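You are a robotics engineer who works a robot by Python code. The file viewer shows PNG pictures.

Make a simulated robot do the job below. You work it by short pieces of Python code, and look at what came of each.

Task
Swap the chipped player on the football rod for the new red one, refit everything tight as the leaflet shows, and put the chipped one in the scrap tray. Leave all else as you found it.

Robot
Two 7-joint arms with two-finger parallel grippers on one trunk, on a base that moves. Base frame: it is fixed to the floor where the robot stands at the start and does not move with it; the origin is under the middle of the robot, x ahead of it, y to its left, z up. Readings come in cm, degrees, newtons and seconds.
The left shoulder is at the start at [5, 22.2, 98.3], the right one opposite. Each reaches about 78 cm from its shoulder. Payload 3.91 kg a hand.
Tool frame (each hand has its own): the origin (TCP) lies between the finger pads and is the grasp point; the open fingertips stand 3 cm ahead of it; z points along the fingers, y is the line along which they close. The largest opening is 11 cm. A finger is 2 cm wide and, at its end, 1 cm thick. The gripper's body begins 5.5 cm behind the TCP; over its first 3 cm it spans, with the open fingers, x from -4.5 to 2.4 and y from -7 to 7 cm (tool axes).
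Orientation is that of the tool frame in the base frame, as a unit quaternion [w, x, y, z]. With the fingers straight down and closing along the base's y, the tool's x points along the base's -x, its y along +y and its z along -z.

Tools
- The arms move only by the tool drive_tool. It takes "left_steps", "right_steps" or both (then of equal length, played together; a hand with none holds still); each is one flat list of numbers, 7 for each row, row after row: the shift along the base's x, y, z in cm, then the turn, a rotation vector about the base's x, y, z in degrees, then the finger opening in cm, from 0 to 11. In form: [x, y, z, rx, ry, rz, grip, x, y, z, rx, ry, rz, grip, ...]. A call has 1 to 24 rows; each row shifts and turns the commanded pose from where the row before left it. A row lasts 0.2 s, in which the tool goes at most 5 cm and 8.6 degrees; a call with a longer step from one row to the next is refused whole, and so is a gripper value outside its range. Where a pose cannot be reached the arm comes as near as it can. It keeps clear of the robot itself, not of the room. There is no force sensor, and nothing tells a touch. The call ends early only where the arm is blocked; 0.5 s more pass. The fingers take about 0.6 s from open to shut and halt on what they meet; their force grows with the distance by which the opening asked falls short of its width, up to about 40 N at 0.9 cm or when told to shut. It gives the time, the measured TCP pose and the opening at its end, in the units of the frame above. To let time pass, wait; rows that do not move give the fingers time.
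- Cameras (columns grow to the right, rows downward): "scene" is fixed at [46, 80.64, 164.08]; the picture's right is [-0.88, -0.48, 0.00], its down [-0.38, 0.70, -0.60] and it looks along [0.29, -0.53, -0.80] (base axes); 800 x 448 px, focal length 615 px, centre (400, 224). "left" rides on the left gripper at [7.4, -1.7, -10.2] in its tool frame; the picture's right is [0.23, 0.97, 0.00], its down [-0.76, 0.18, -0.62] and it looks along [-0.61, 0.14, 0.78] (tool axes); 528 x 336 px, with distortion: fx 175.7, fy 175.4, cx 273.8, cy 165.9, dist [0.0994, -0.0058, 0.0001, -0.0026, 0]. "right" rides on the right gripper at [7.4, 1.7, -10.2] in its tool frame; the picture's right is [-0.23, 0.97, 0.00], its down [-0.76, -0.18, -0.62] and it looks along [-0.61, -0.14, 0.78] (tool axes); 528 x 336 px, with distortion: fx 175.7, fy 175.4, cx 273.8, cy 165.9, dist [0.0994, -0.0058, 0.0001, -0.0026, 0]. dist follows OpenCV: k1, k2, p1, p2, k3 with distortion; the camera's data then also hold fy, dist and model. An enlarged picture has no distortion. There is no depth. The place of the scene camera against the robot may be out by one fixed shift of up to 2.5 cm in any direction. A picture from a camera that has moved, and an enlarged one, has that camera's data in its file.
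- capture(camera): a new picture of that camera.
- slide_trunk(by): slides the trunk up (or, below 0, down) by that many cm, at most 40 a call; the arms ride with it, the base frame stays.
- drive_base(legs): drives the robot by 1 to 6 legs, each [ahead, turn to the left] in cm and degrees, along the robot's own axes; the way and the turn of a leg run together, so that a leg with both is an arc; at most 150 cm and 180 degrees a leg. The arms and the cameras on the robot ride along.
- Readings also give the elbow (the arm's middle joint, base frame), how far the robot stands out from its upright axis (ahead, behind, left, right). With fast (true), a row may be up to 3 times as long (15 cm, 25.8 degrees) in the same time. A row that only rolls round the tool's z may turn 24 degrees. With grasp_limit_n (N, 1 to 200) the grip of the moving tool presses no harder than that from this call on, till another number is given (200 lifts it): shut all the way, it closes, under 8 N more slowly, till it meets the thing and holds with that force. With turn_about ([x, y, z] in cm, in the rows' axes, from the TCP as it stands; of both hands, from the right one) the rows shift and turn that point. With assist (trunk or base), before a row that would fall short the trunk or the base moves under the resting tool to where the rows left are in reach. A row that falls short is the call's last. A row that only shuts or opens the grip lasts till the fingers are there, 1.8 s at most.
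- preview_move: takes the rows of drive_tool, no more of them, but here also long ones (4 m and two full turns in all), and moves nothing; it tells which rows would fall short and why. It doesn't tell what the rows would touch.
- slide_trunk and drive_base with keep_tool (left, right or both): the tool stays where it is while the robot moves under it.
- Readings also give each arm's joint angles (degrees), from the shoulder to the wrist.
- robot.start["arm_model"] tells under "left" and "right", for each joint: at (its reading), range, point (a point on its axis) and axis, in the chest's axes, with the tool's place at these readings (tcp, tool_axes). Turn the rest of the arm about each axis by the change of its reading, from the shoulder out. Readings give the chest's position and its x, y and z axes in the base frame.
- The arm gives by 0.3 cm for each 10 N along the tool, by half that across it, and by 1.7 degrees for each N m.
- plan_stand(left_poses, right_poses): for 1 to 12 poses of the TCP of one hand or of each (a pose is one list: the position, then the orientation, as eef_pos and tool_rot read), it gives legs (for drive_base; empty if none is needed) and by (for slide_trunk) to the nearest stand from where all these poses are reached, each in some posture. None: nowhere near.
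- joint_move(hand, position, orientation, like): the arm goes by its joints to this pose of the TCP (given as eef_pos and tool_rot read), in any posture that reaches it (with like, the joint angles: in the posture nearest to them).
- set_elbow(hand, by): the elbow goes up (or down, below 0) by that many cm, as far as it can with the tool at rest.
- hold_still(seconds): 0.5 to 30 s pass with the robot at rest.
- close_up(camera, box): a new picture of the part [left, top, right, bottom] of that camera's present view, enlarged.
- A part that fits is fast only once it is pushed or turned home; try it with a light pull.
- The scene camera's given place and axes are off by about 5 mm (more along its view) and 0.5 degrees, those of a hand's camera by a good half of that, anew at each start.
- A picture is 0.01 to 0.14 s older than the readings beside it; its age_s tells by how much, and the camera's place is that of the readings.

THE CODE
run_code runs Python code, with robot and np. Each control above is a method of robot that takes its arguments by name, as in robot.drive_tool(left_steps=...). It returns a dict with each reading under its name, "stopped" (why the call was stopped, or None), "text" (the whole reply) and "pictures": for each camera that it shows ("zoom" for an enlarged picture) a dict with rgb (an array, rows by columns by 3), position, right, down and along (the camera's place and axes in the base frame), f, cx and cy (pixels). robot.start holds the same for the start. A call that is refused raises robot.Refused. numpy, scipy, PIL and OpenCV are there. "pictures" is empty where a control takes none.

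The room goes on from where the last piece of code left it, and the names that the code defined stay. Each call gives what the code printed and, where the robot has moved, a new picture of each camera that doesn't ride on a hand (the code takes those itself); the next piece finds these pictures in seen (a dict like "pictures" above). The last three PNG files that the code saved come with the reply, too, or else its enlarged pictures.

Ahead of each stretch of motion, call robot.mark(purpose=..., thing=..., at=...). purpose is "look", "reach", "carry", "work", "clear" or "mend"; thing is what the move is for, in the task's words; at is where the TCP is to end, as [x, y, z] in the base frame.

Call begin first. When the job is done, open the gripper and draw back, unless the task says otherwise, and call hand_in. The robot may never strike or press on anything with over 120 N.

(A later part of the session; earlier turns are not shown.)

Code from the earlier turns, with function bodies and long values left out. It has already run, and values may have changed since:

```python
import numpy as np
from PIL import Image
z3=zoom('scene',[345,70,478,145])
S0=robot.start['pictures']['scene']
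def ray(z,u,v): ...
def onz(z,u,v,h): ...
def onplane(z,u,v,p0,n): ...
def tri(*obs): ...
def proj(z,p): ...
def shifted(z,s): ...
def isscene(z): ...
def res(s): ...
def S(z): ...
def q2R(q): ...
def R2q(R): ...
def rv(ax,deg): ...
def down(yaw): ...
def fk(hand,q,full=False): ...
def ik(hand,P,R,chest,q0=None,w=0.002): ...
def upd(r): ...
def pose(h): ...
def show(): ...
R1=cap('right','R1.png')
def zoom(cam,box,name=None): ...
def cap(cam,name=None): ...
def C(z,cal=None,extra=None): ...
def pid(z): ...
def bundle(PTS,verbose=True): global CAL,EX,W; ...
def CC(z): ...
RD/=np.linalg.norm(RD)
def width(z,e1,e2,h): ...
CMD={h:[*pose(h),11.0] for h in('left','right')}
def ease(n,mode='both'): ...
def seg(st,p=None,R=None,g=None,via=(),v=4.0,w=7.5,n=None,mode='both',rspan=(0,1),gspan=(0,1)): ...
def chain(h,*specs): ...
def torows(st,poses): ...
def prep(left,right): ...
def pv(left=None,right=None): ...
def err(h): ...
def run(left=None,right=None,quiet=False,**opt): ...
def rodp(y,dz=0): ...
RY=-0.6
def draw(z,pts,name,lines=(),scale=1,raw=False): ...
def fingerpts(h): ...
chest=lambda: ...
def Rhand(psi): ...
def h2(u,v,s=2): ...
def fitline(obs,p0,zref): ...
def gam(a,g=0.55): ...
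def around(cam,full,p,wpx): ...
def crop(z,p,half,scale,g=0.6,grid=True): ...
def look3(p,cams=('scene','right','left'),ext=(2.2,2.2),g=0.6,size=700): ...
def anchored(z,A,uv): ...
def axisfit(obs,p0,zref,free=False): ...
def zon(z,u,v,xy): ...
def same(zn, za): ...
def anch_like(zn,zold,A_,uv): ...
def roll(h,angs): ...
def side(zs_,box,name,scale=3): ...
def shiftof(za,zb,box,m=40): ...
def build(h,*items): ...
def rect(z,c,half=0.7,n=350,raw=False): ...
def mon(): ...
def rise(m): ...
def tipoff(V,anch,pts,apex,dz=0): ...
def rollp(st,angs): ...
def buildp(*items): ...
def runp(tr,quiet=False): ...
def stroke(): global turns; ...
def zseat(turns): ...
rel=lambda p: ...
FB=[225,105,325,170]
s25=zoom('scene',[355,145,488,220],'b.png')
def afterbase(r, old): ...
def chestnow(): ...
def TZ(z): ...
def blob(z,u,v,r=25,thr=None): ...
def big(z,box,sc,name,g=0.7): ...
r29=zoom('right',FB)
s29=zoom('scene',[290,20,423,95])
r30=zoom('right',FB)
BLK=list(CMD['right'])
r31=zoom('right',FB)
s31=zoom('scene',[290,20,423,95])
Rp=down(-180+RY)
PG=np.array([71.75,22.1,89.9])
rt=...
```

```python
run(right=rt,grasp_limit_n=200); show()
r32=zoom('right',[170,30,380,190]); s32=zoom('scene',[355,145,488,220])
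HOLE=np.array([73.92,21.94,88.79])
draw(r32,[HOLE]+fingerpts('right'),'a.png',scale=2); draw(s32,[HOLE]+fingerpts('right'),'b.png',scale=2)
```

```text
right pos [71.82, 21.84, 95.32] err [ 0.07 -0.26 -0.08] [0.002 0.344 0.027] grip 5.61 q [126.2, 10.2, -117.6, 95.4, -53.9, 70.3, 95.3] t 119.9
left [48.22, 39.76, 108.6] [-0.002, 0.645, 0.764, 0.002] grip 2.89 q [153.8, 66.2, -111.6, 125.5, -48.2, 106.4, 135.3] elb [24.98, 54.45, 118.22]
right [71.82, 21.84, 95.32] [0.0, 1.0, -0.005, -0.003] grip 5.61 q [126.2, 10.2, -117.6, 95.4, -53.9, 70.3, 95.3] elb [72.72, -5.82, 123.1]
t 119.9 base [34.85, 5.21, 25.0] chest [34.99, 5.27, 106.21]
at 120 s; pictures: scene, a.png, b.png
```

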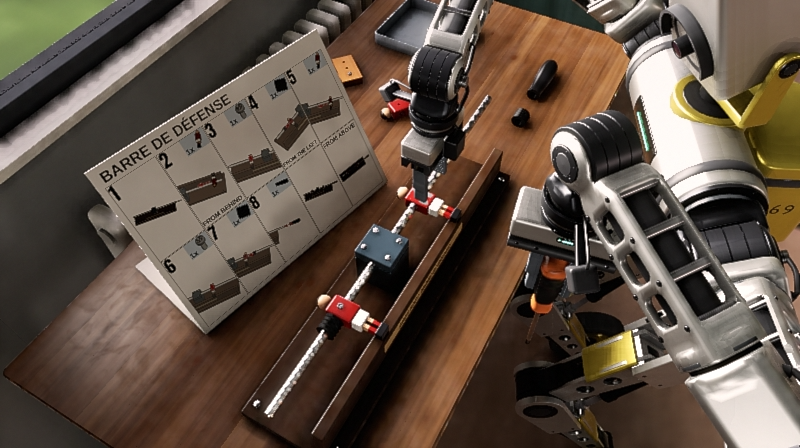

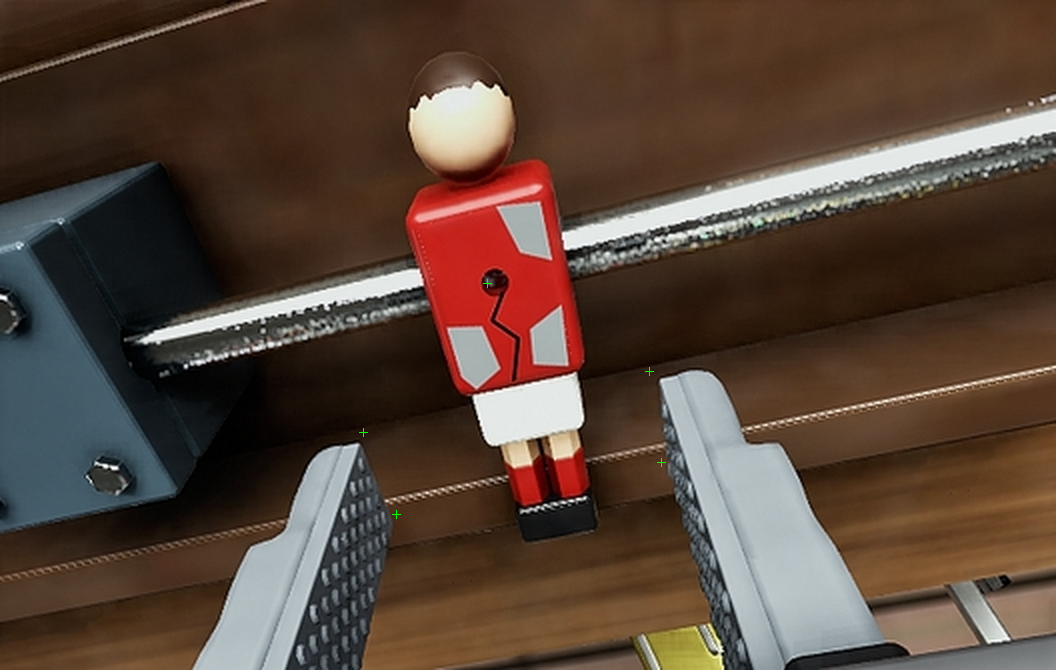

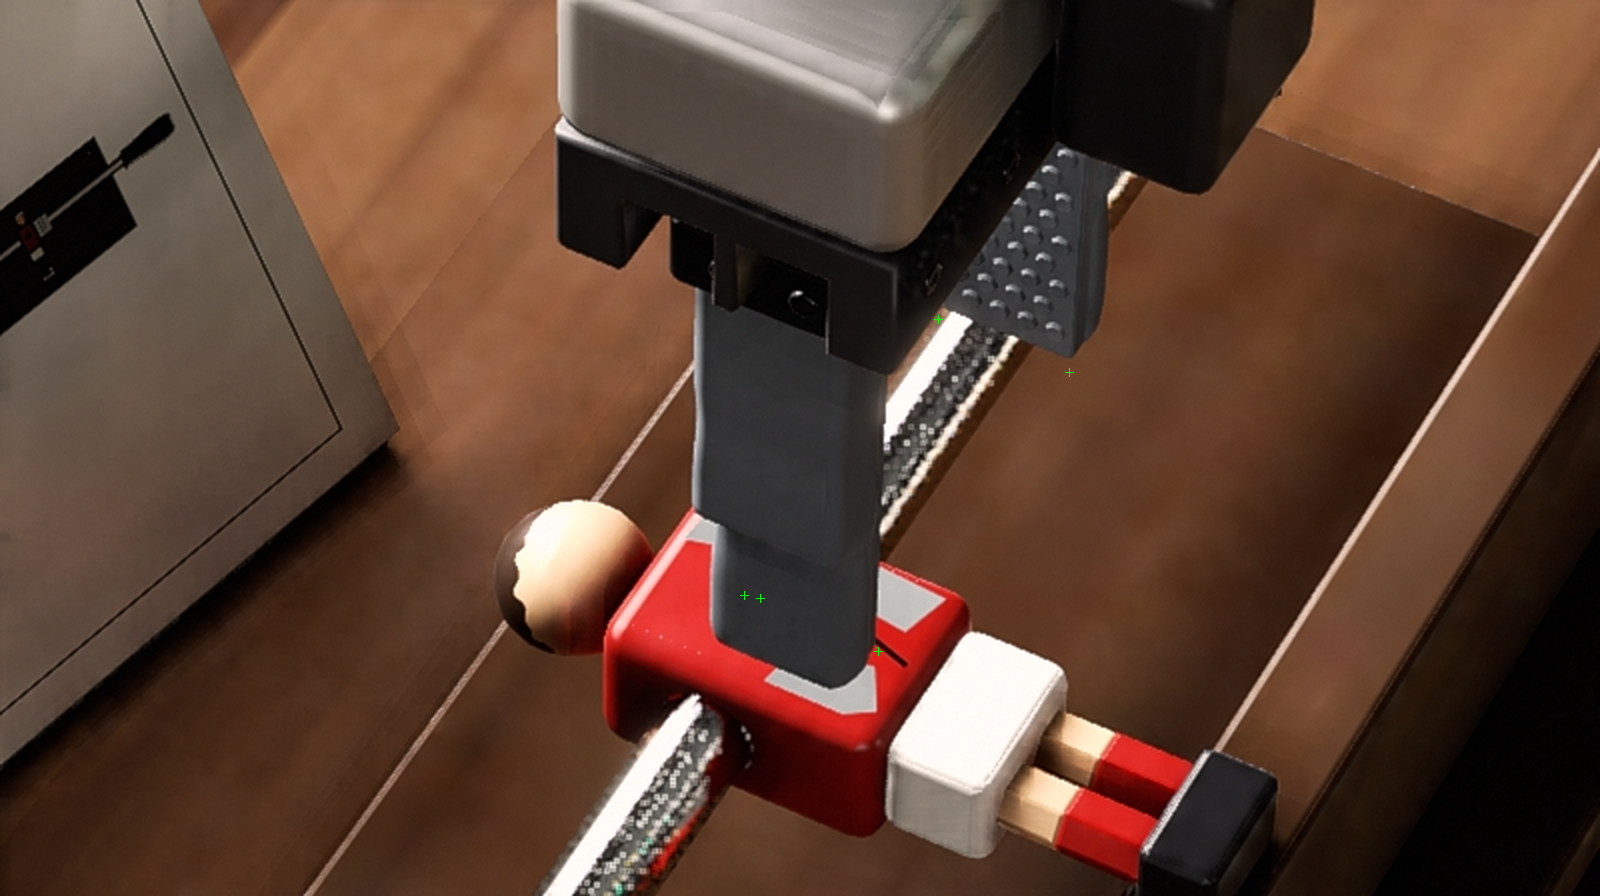

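```python
PG=np.array([71.78,22.13,89.95])
run(right=chain('right',dict(p=PG,g=4.8,v=2.0),dict(g=0,n=1)))
PB=[190,40,350,200]
r33=zoom('right',PB,'a.png'); s33=zoom('scene',[355,145,488,220],'b.png'); P33=pose('right')
robot.mark(purpose='work',thing='chipped player (slide off)',at=(PG-RD*32).tolist())
run(right=chain('right',dict(p=PG-RD*2.5,v=0.7)))
r34=zoom('right',PB,'c.png')
```

```text
right pos [71.79, 21.87, 90.03] err [ 0.01 -0.26  0.08] [ 0.343 -0.231  0.142] grip 3.08 q [121.5, 8.6, -121.6, 97.7, -59.3, 63.3, 98.2] t 121.9
right pos [71.82, 19.31, 90.02] err [ 0.066 -0.32   0.07 ] [ 0.458 -0.117  0.142] grip 3.08 q [123.5, 12.6, -123.3, 103.3, -60.1, 61.5, 98.6] t 123.2
at 123 s; pictures: scene, a.png, b.png, c.png
```

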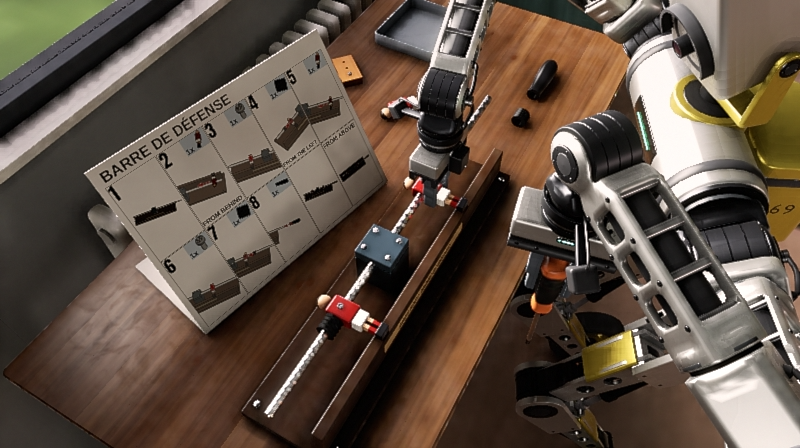

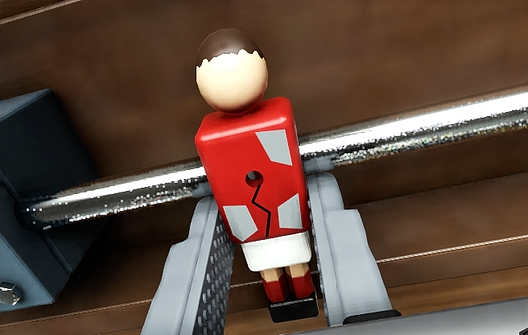

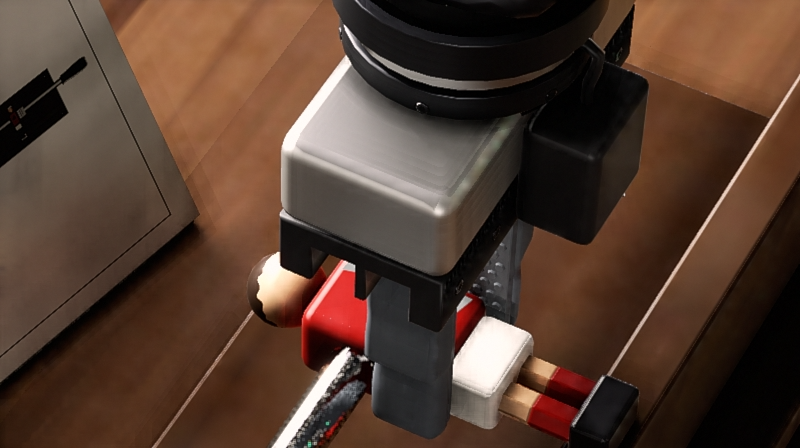

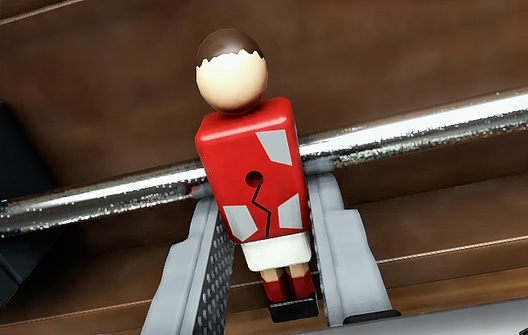

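```python
Poff=PG-RD*32.2
run(right=chain('right',dict(p=Poff,v=2.2)))
r35=zoom('right',PB,'a.png'); s35=zoom('scene',[420,60,553,135],'b.png'); P35=pose('right'); s35b=zoom('scene',[355,145,488,220],'c.png')
```

```text
right pos [71.66, -10.37, 90.01] err [ 0.218 -0.302  0.06 ] [0.23  0.228 0.256] grip 3.08 q [131.9, 86.9, -125.2, 141.5, -83.3, 92.3, 79.3] t 126.9
at 127 s; pictures: scene, a.png, b.png, c.png
```

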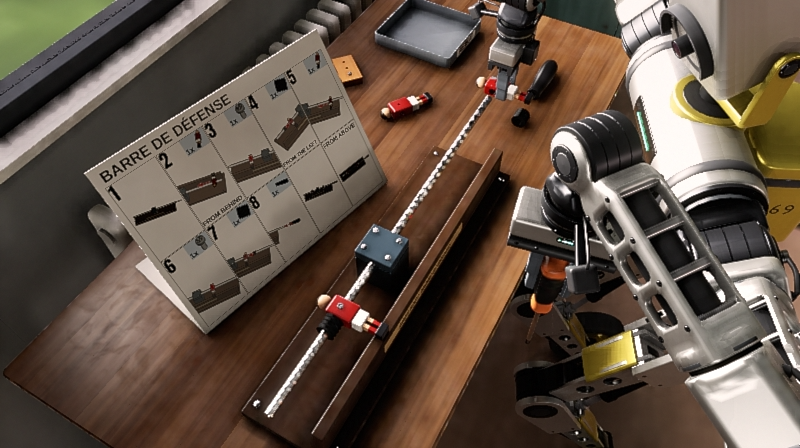

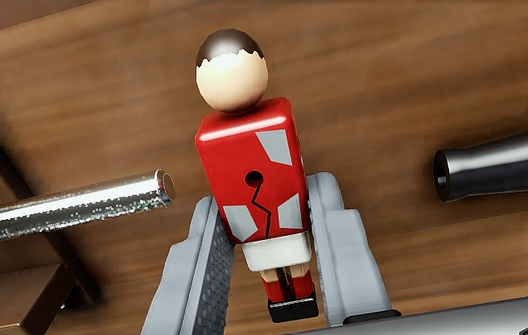

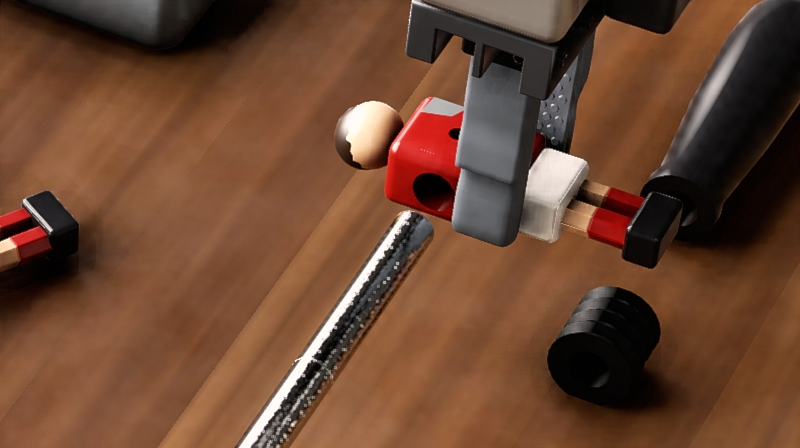

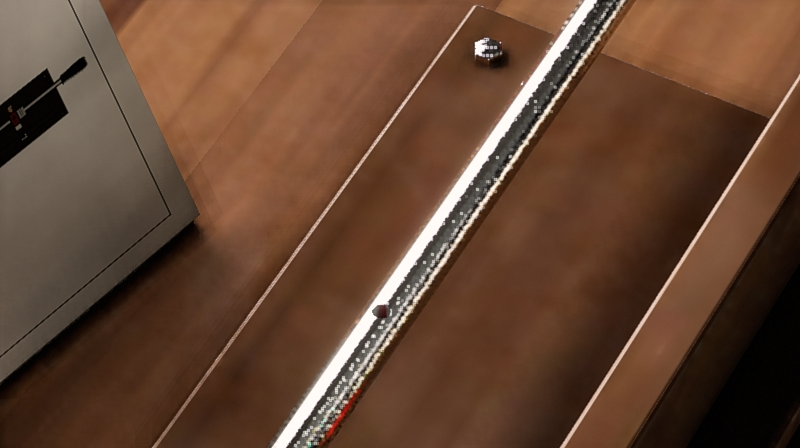

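```python
print('rod hole',onz(CC(s35b),381,311,88.3),'player hole',onz(CC(s25),381,299.5,88.79))
print([onz(CC(S0),u,v,83) for u,v in [(375,32),(449,58),(481,19)]], [onz(CC(R1),u,v,83) for u,v in [(96,119),(172,121),(186,170),(127,171)]])
print('rim',tri((CC(S0),375,31),(CC(R1),185,171)),tri((CC(S0),481,19),(CC(R1),96,118)))
TP=np.array([96.7,-27.8,84.05])
robot.mark(purpose='carry',thing='chipped player (to the scrap tray)',at=TP.tolist())
rt=chain('right',dict(p=TP,R=down(-155),via=[[74,-16,93],[97,-28,96],[96.7,-27.8,90]],v=4,rspan=(0.1,0.8)))
for p in rt: print(p[0])
pv(right=rt)
```

```text
rod hole [73.871 21.951 88.3  ] player hole [73.883 21.949 88.79 ]
[array([106.661, -20.215,  83.   ]), array([ 87.979, -19.778,  83.   ]), array([ 87.665, -36.031,  83.   ])] [array([ 87.435, -35.867,  83.   ]), array([ 86.76 , -17.511,  83.   ]), array([104.232, -18.704,  83.   ]), array([105.187, -36.893,  83.   ])]
rim (array([105.751, -19.6  ,  83.067]), [0.86, 0.86]) (array([ 87.26 , -35.498,  83.3  ]), [0.23, 0.23])
[ 72.132 -11.199  90.493]
[ 74.192 -13.36   91.366]
[ 77.201 -15.809  92.141]
[ 80.398 -18.084  92.655]
[ 83.698 -20.25   92.924]
[ 87.062 -22.333  92.901]
[ 90.445 -24.332  92.453]
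[ 93.71  -26.184  91.241]
[ 96.142 -27.509  88.519]
[ 96.687 -27.794  85.485]
[ 96.7  -27.8   84.05]
11 rows; every row is in reach
at 127 s; pictures: scene
```

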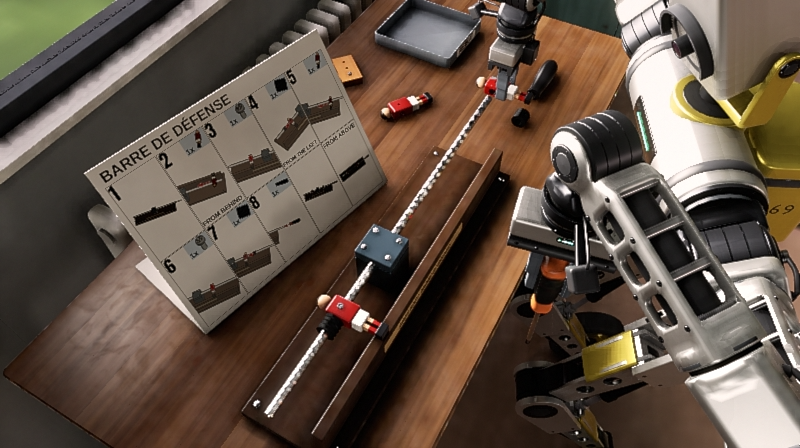

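```python
rt=chain('right',dict(p=TP+[0,0,1.0],R=down(-155),via=[[74,-16,93],[97,-28,96],[96.7,-27.8,90]],v=4,rspan=(0.1,0.8)),dict(p=TP,n=2,mode='lin'))
run(right=rt)
r36=zoom('right',PB,'a.png'); s36=zoom('scene',[360,0,493,75],'b.png')
```

```text
right pos [96.98, -28.05, 84.12] err [ 0.28 -0.25  0.07] [ 0.137 -0.087 -0.042] grip 3.08 q [108.3, 74.7, -121.3, 69.1, -80.5, 79.0, -8.0] t 129.9
at 130 s; pictures: scene, a.png, b.png
```

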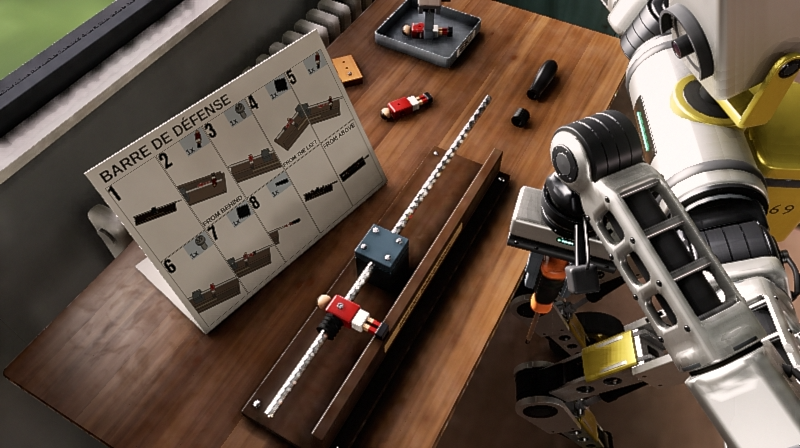

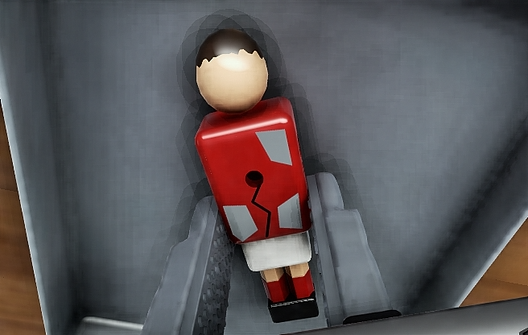

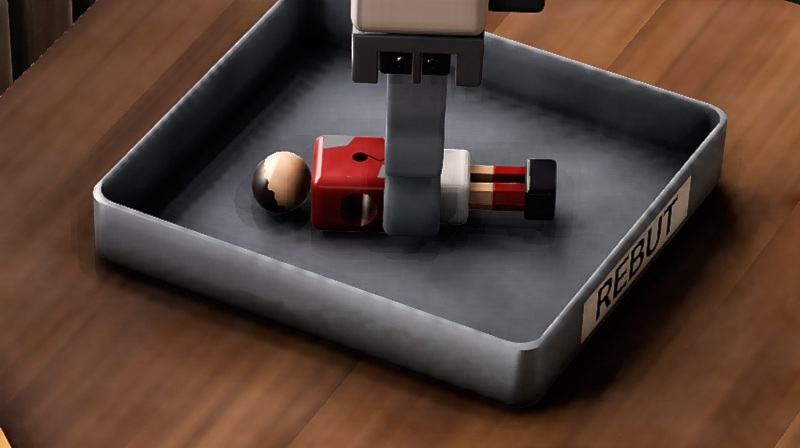

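```python
robot.mark(purpose='clear',thing='chipped player (in the tray)',at=(TP+[0,0,6]).tolist())
CMD['right'][2]=2.9
run(right=chain('right',dict(g=5.2,n=2,mode='lin')))
r37=zoom('right',PB,'a.png')
cs=[onz(CC(z3),u,v,82.35) for u,v in [(259,199),(298,248),(408,207),(367,160)]]
d=(cs[0]+cs[1]-cs[2]-cs[3])/2; ang=np.degrees(np.arctan2(d[1],d[0])); print(ang)
hd=np.array([np.cos(np.radians(ang)),np.sin(np.radians(ang)),0])
NG=W['newhole']-2.05*hd+[-0.2,0.27,1.17]; Rn=down(-180+ang); print(NG)
robot.mark(purpose='reach',thing='new red player',at=NG.tolist())
run(right=chain('right',dict(p=NG+[0,0,4.5],R=Rn,g=5.6,via=[TP+[0,0,11],[92,-10,92]],v=4,rspan=(0.2,0.95))))
r38=zoom('right',[190,20,350,180],'b.png'); s38=zoom('scene',[345,60,478,135],'c.png')
```

```text
right pos [96.98, -28.04, 84.13] err [ 0.28 -0.24  0.08] [ 0.137 -0.087 -0.042] grip 5.22 q [108.3, 74.7, -121.2, 69.1, -80.5, 79.0, -8.0] t 130.9
56.788235638118344
[89.495 -3.692 83.599]
right pos [89.77, -3.97, 88.33] err [ 0.275 -0.278  0.231] [-0.054  0.101  0.03 ] grip 5.53 q [110.6, 57.8, -115.8, 96.9, -80.0, 80.8, 3.9] t 133.4
at 133 s; pictures: scene, a.png, b.png, c.png
```

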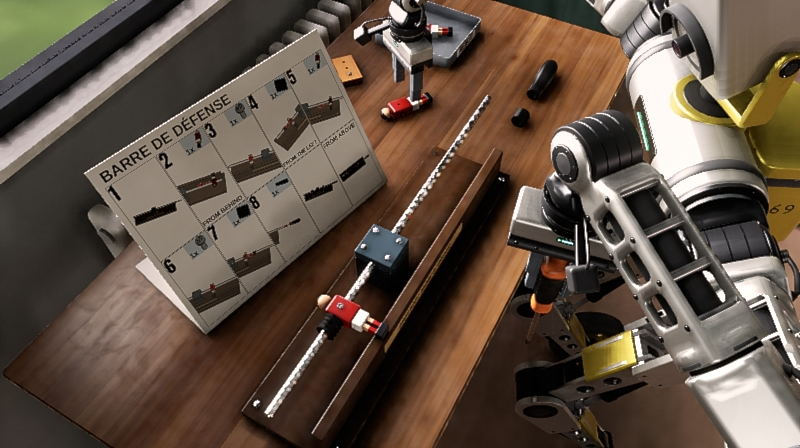

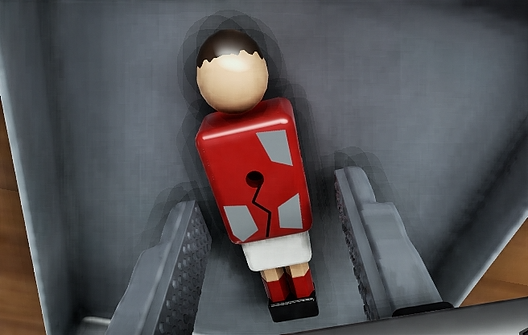

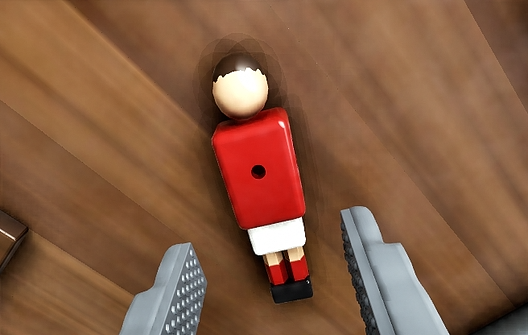

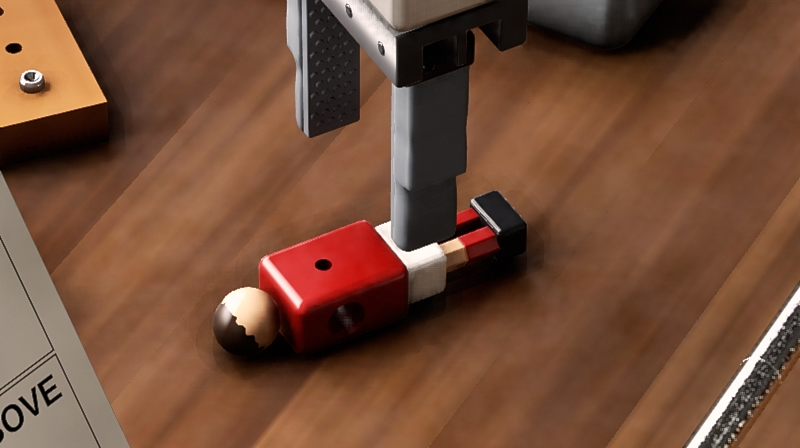

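```python
print('chipped: hole',onz(TZ(r35),254.5,179,1.21),'head',onz(TZ(r35),232,72,2.4),'foot',onz(TZ(r35),292,301,0.9))
for h_ in(5.75,5.9):
    print('new: hole',onz(TZ(r38),258.5,171.5,h_),'head',onz(TZ(r38),240,87,h_+1.2),'foot',onz(TZ(r38),290.5,284.5,h_-0.3))
```

```text
chipped: hole [2.205 0.067 1.21 ] head [5.196 0.098 2.4  ] foot [-3.155  0.249  0.9  ]
new: hole [2.166 0.07  5.75 ] head [5.128 0.038 6.95 ] foot [-3.505  0.279  5.45 ]
new: hole [2.115 0.053 5.9  ] head [5.107 0.022 7.1  ] foot [-3.611  0.264  5.6  ]
at 133 s; pictures: none, as the robot has not moved
```

```python
NG2=NG-0.06*hd+[0,0,-0.08]
run(right=chain('right',dict(p=NG2,g=4.6,v=2.0),dict(g=0,n=1)))
r39=zoom('right',PB)
Image.fromarray(np.hstack([r35['rgb'][:,130:400],r39['rgb'][:,130:400],((r35['rgb'][:,130:400].astype(int)+r39['rgb'][:,130:400])//2).astype(np.uint8)])).resize((1620,670),Image.BICUBIC).save('a.png')
```

```text
right pos [89.59, -4.12, 83.66] err [ 0.128 -0.378  0.141] [-0.109  0.202  0.03 ] grip 3.11 q [104.9, 57.7, -117.1, 96.5, -83.3, 75.0, 4.1] t 135.5
at 136 s; pictures: scene, a.png
```

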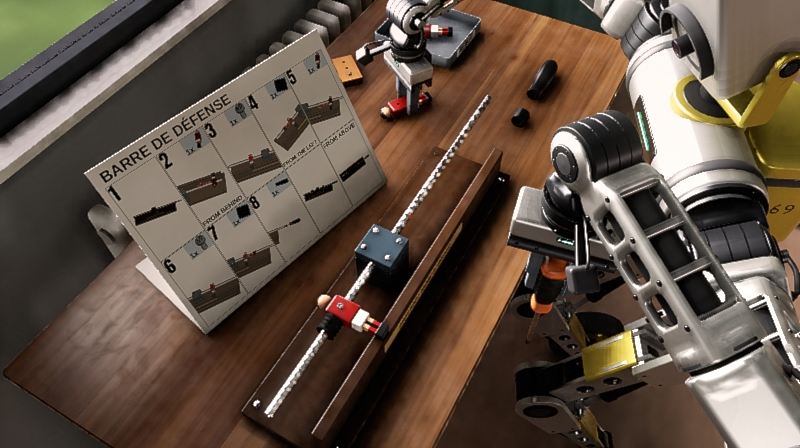

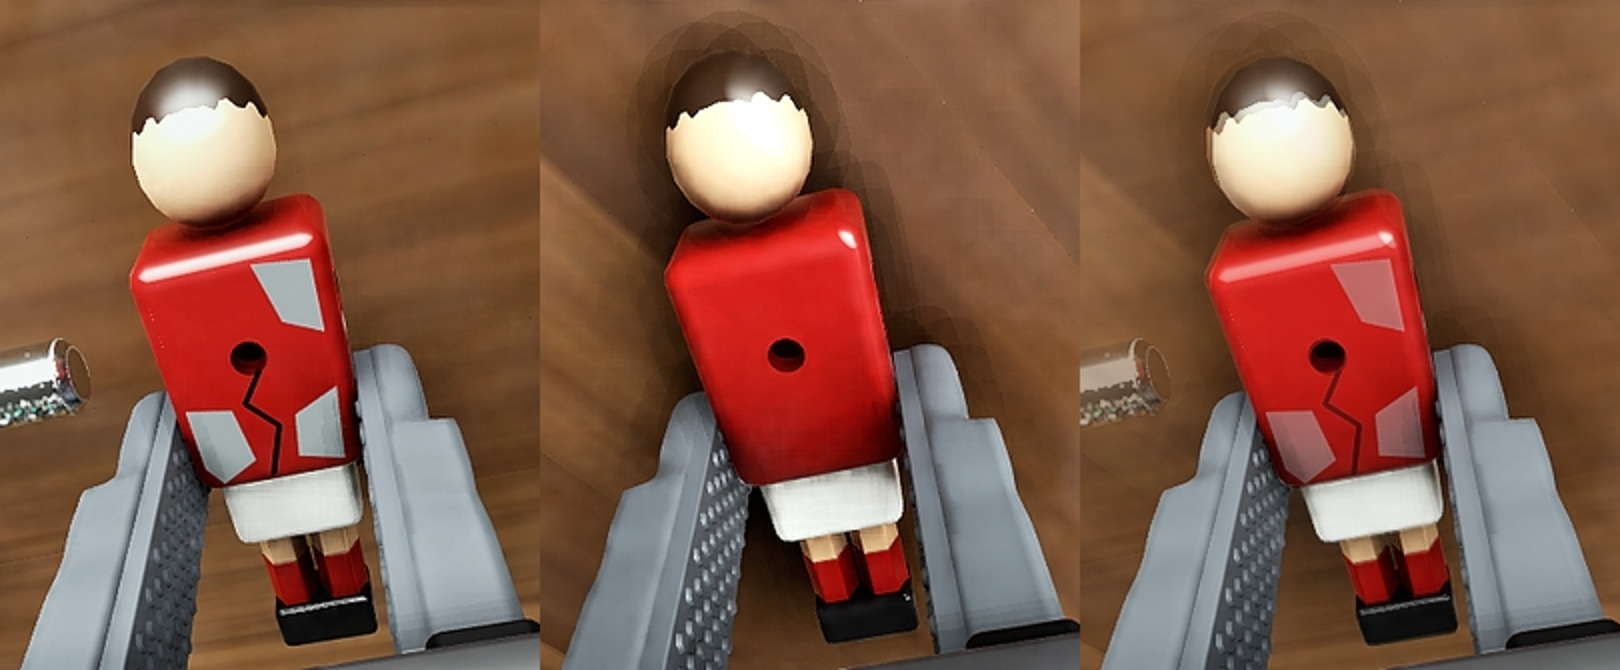

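```python
Rpi=rv([0,1,0],1.5)@Rp
Pin=Poff+[0.06,0.0,0.0]
robot.mark(purpose='carry',thing='new red player (onto the rod)',at=PG.tolist())
rt=chain('right',dict(p=Pin+[0,-1.5,0],R=Rpi,via=[NG2+[0,0,9],[80,-15,95],[71.5,-15,91]],v=3.5,rspan=(0.15,0.85),mode='both'),dict(p=Pin+[0,0.6,0],n=2,mode='lin'))
for p in rt: print(p[0],'foot',p[0]+p[1]@[-5.8,0,3],'head',p[0]+p[1]@[6.3,0,2.4])
pv(right=rt)
```

```text
[89.428 -3.782 84.38 ] foot [86.251 -8.634 81.38 ] head [92.879  1.489 81.98 ]
[89.11  -4.141 86.185] foot [85.933 -8.993 83.185] head [92.56   1.13  83.785]
[88.238 -5.061 88.187] foot [84.783 -9.724 85.195] head [91.983  0.001 85.778]
[86.961 -6.302 89.756] foot [ 82.935 -10.496  86.783] head [91.308 -1.757 87.327]
[85.404 -7.678 90.909] foot [ 80.872 -11.335  87.955] head [90.283 -3.722 88.458]
[83.649 -9.07  91.703] foot [ 78.682 -12.13   88.769] head [88.98  -5.766 89.231]
[ 81.737 -10.4    92.183] foot [ 76.414 -12.812  89.269] head [87.435 -7.798 89.689]
[ 79.693 -11.599  92.372] foot [ 74.099 -13.323  89.479] head [85.666 -9.741 89.858]
[ 77.533 -12.586  92.275] foot [ 71.757 -13.594  89.401] head [ 83.685 -11.501  89.739]
[ 75.284 -13.228  91.868] foot [ 69.418 -13.504  89.013] head [ 81.515 -12.933  89.313]
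[ 73.048 -13.239  91.103] foot [ 67.172 -13.179  88.256] head [ 79.283 -13.305  88.539]
[ 71.692 -12.336  90.271] foot [ 65.816 -12.275  87.424] head [ 77.927 -12.402  87.707]
[ 71.502 -11.568  89.95 ] foot [ 65.626 -11.507  87.103] head [ 77.737 -11.634  87.386]
[ 71.502 -10.518  89.95 ] foot [ 65.626 -10.457  87.103] head [ 77.737 -10.584  87.386]
[71.502 -9.468 89.95 ] foot [65.626 -9.407 87.103] head [77.737 -9.534 87.386]
15 rows; every row is in reach
at 136 s; pictures: scene
```

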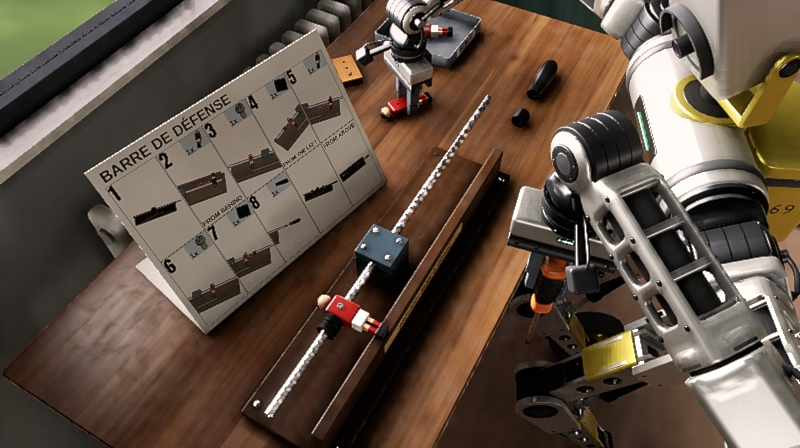

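```python
rt=chain('right',dict(p=Pin+[0,-1.5,0],R=Rpi,via=[NG2+[0,0,9],[80,-15,95],[71.5,-15,91]],v=3.5,rspan=(0.15,0.85),mode='both'),dict(p=Pin,n=2,mode='lin'))
run(right=rt)
r40=zoom('right',PB); s40=zoom('scene',[420,60,553,135])
def cmp(za,zb,box,sc,name,g=0.75):
    A_=gam(za['rgb'],g)[box[1]:box[3],box[0]:box[2]]; B_=gam(zb['rgb'],g)[box[1]:box[3],box[0]:box[2]]
    im=Image.fromarray(np.hstack([A_,B_])); im.resize((im.width*sc,im.height*sc),Image.BICUBIC).save(name)
cmp(r35,r40,(110,90,330,260),3,'a.png'); cmp(s35,s40,(360,110,490,270),5,'b.png')
```

```text
right pos [71.65, -10.55, 90.2] err [ 0.148 -0.482  0.25 ] [0.352 0.102 0.022] grip 3.11 q [118.7, 87.2, -111.9, 140.7, -82.3, 93.3, 78.8] t 139.0
at 139 s; pictures: scene, a.png, b.png
```

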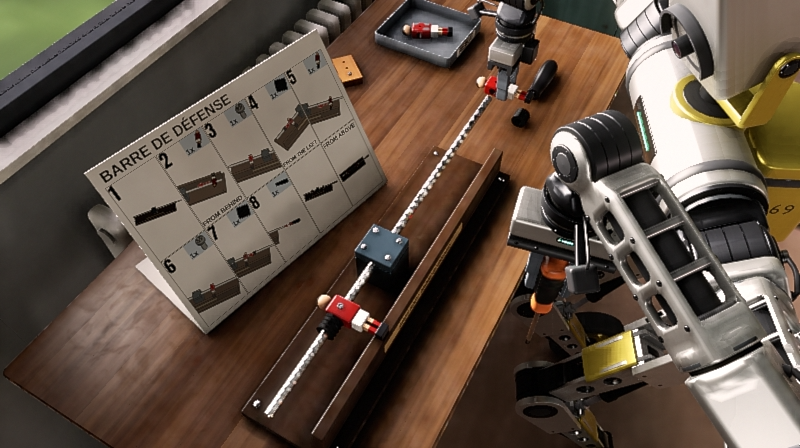

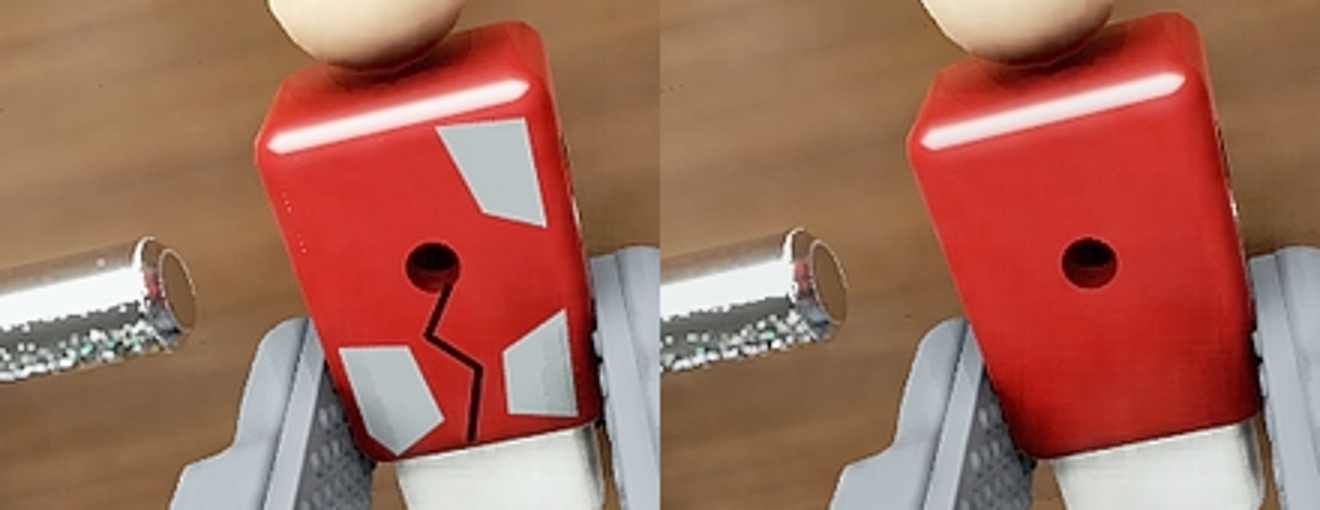

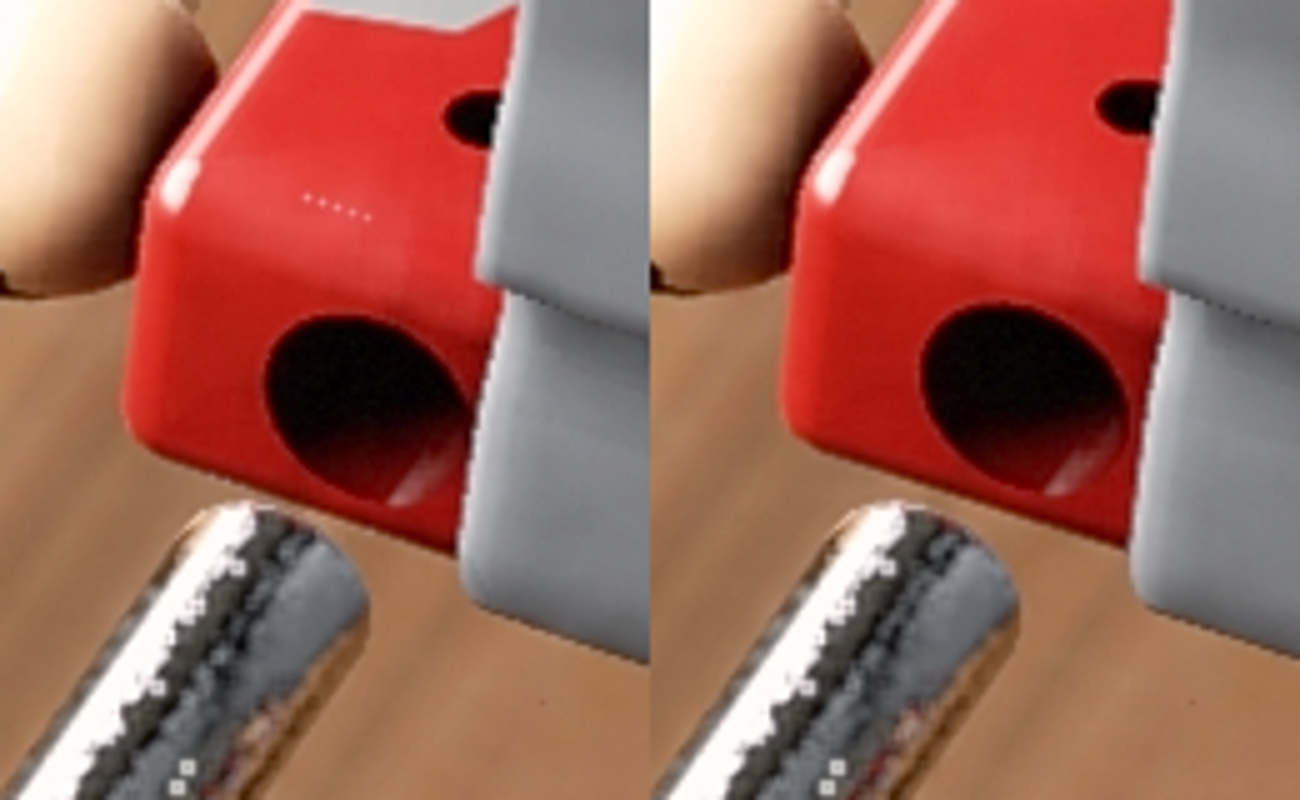

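```python
print(onplane(CC(s40),435.2,189.8,[0,-8.85,0],[0,1,0]),rodp(-8.85))
Pin2=Pin+[0,0,-0.04]
robot.mark(purpose='work',thing='new red player (slide on)',at=PG.tolist())
run(right=chain('right',dict(p=Pin2+RD*4.0,v=0.6)))
r41=zoom('right',PB); s41=zoom('scene',[420,60,553,135],'b.png'); cmp(r40,r41,(110,20,350,330),2,'a.png')
```

```text
[73.703 -8.85  87.673] [73.551 -8.85  87.7  ]
right pos [71.65, -6.37, 89.95] err [ 0.106 -0.302  0.04 ] [0.125 0.333 0.025] grip 3.11 q [122.0, 75.6, -117.8, 139.1, -80.7, 86.4, 86.7] t 141.1
at 141 s; pictures: scene, b.png, a.png
```

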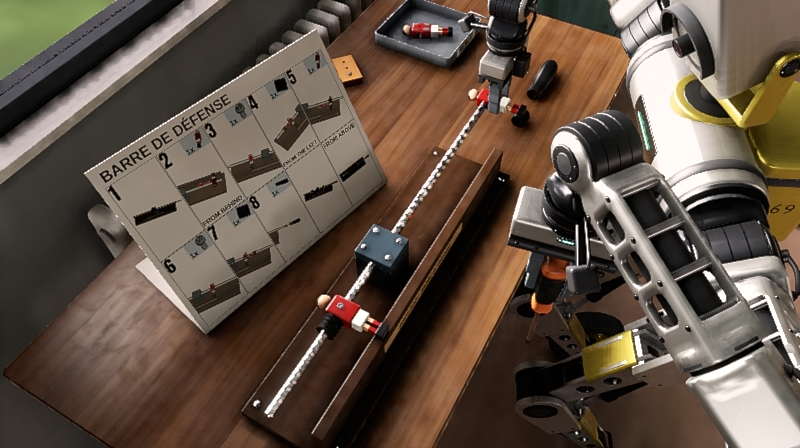

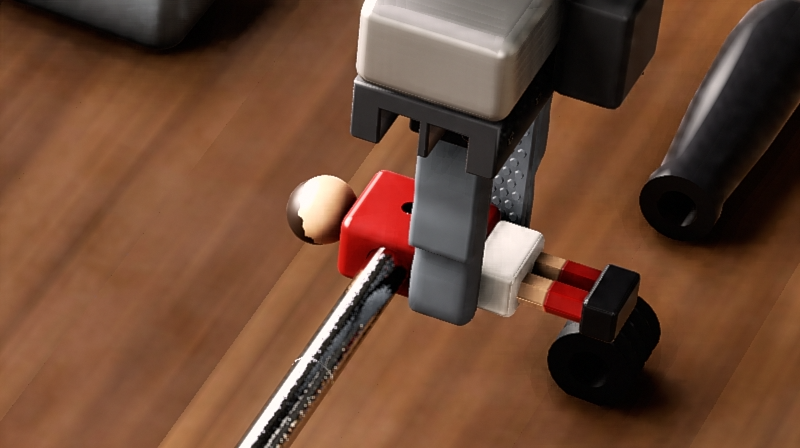

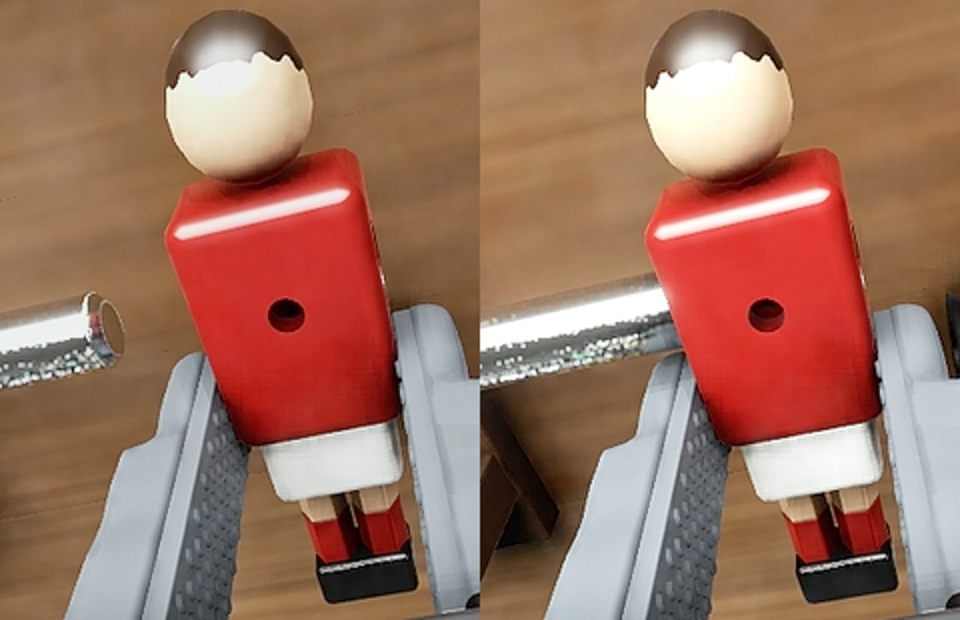

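```python
run(right=chain('right',dict(p=Pin2+RD*8.0,v=1.6,mode='in'),dict(p=Pin2+RD*14.5,v=0.9,mode='out')))
r42=zoom('right',PB); s42=zoom('scene',[410,100,543,175],'b.png'); cmp(r40,r42,(110,20,350,330),2,'a.png')
```

```text
right pos [71.56, 4.13, 89.96] err [-0.094 -0.301  0.05 ] [0.125 0.333 0.025] grip 3.11 q [116.2, 49.0, -113.4, 128.7, -76.6, 76.7, 100.0] t 143.8
at 144 s; pictures: scene, b.png, a.png
```

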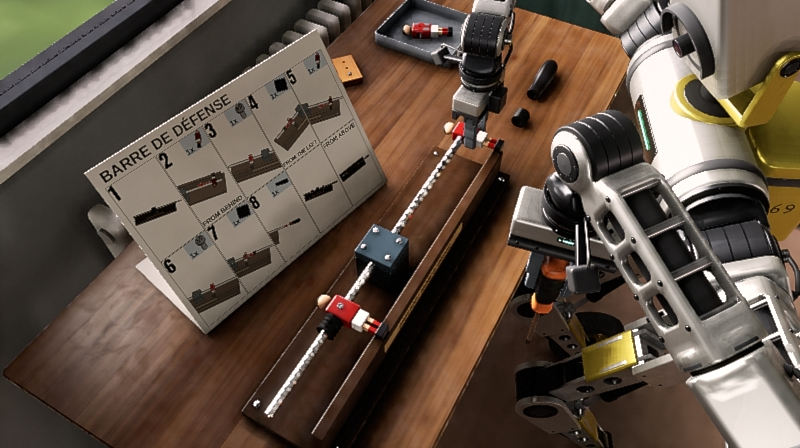

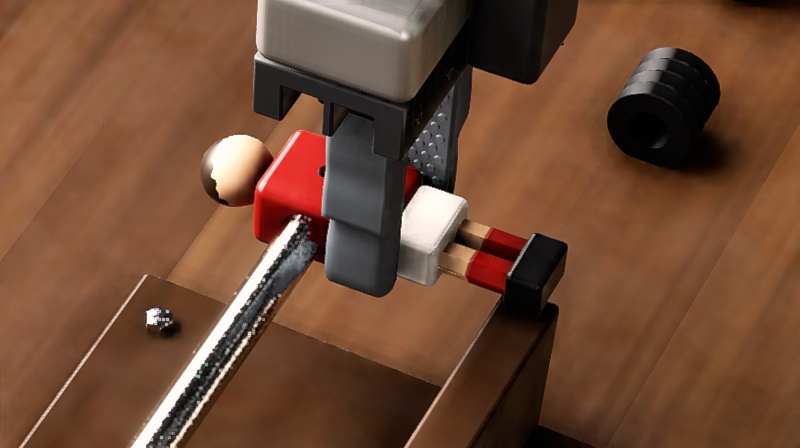

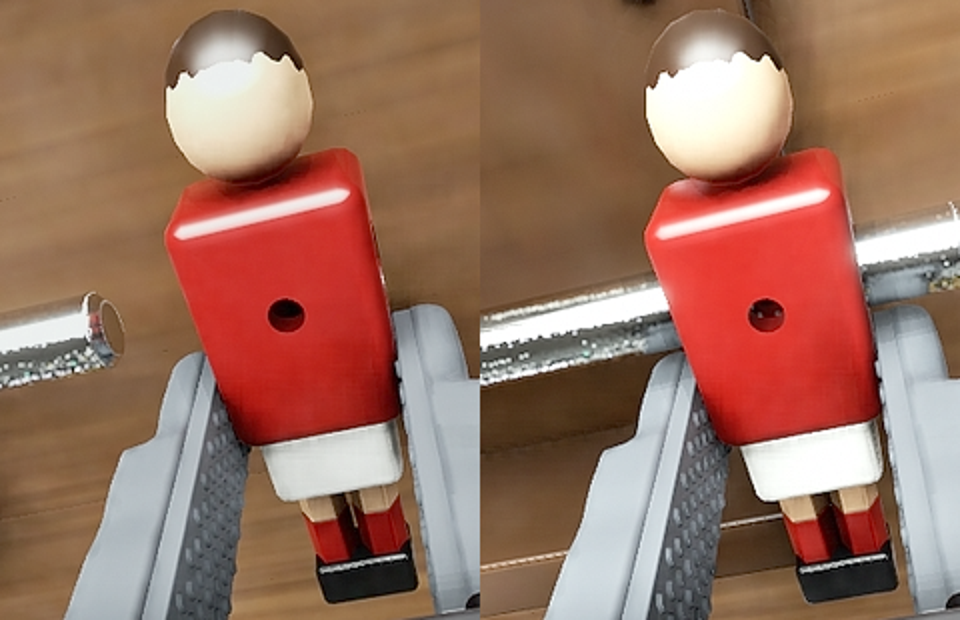

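```python
PF=PG+[0,0,-0.08]
run(right=chain('right',dict(p=PF-RD*0.15,R=rv([0,1,0],0.2)@Rp,v=2.0,rspan=(0.3,0.9))))
r43=zoom('right',PB); s43=zoom('scene',[355,145,488,220])
cmp(r33,r43,(0,20,350,330),2,'a.png'); cmp(s33,s43,(235,235,650,448),2,'b.png')
print('head',shiftof(s33,s43,(245,255,310,335),15),'torso',shiftof(s33,s43,(295,310,335,375),15),'foot',shiftof(s33,s43,(560,365,645,440),8),'shorts',shiftof(s33,s43,(460,320,535,430),15))
print('clamp in hand cam',shiftof(r33,r43,(5,80,110,290),15),'hole',shiftof(r33,r43,(240,165,270,186),15))
```

```text
right pos [71.79, 21.74, 90.05] err [ 0.012 -0.24   0.18 ] [ 0.118  0.487 -0.088] grip 3.11 q [108.8, 14.4, -107.2, 97.5, -72.5, 75.7, 103.8] t 146.4
head (2, -4, 0.97) torso (2, -4, 0.98) foot (2, -7, 0.91) shorts (2, -7, 0.99)
clamp in hand cam (-5, 1, 0.93) hole (-2, -2, 0.83)
at 146 s; pictures: scene, a.png, b.png
```

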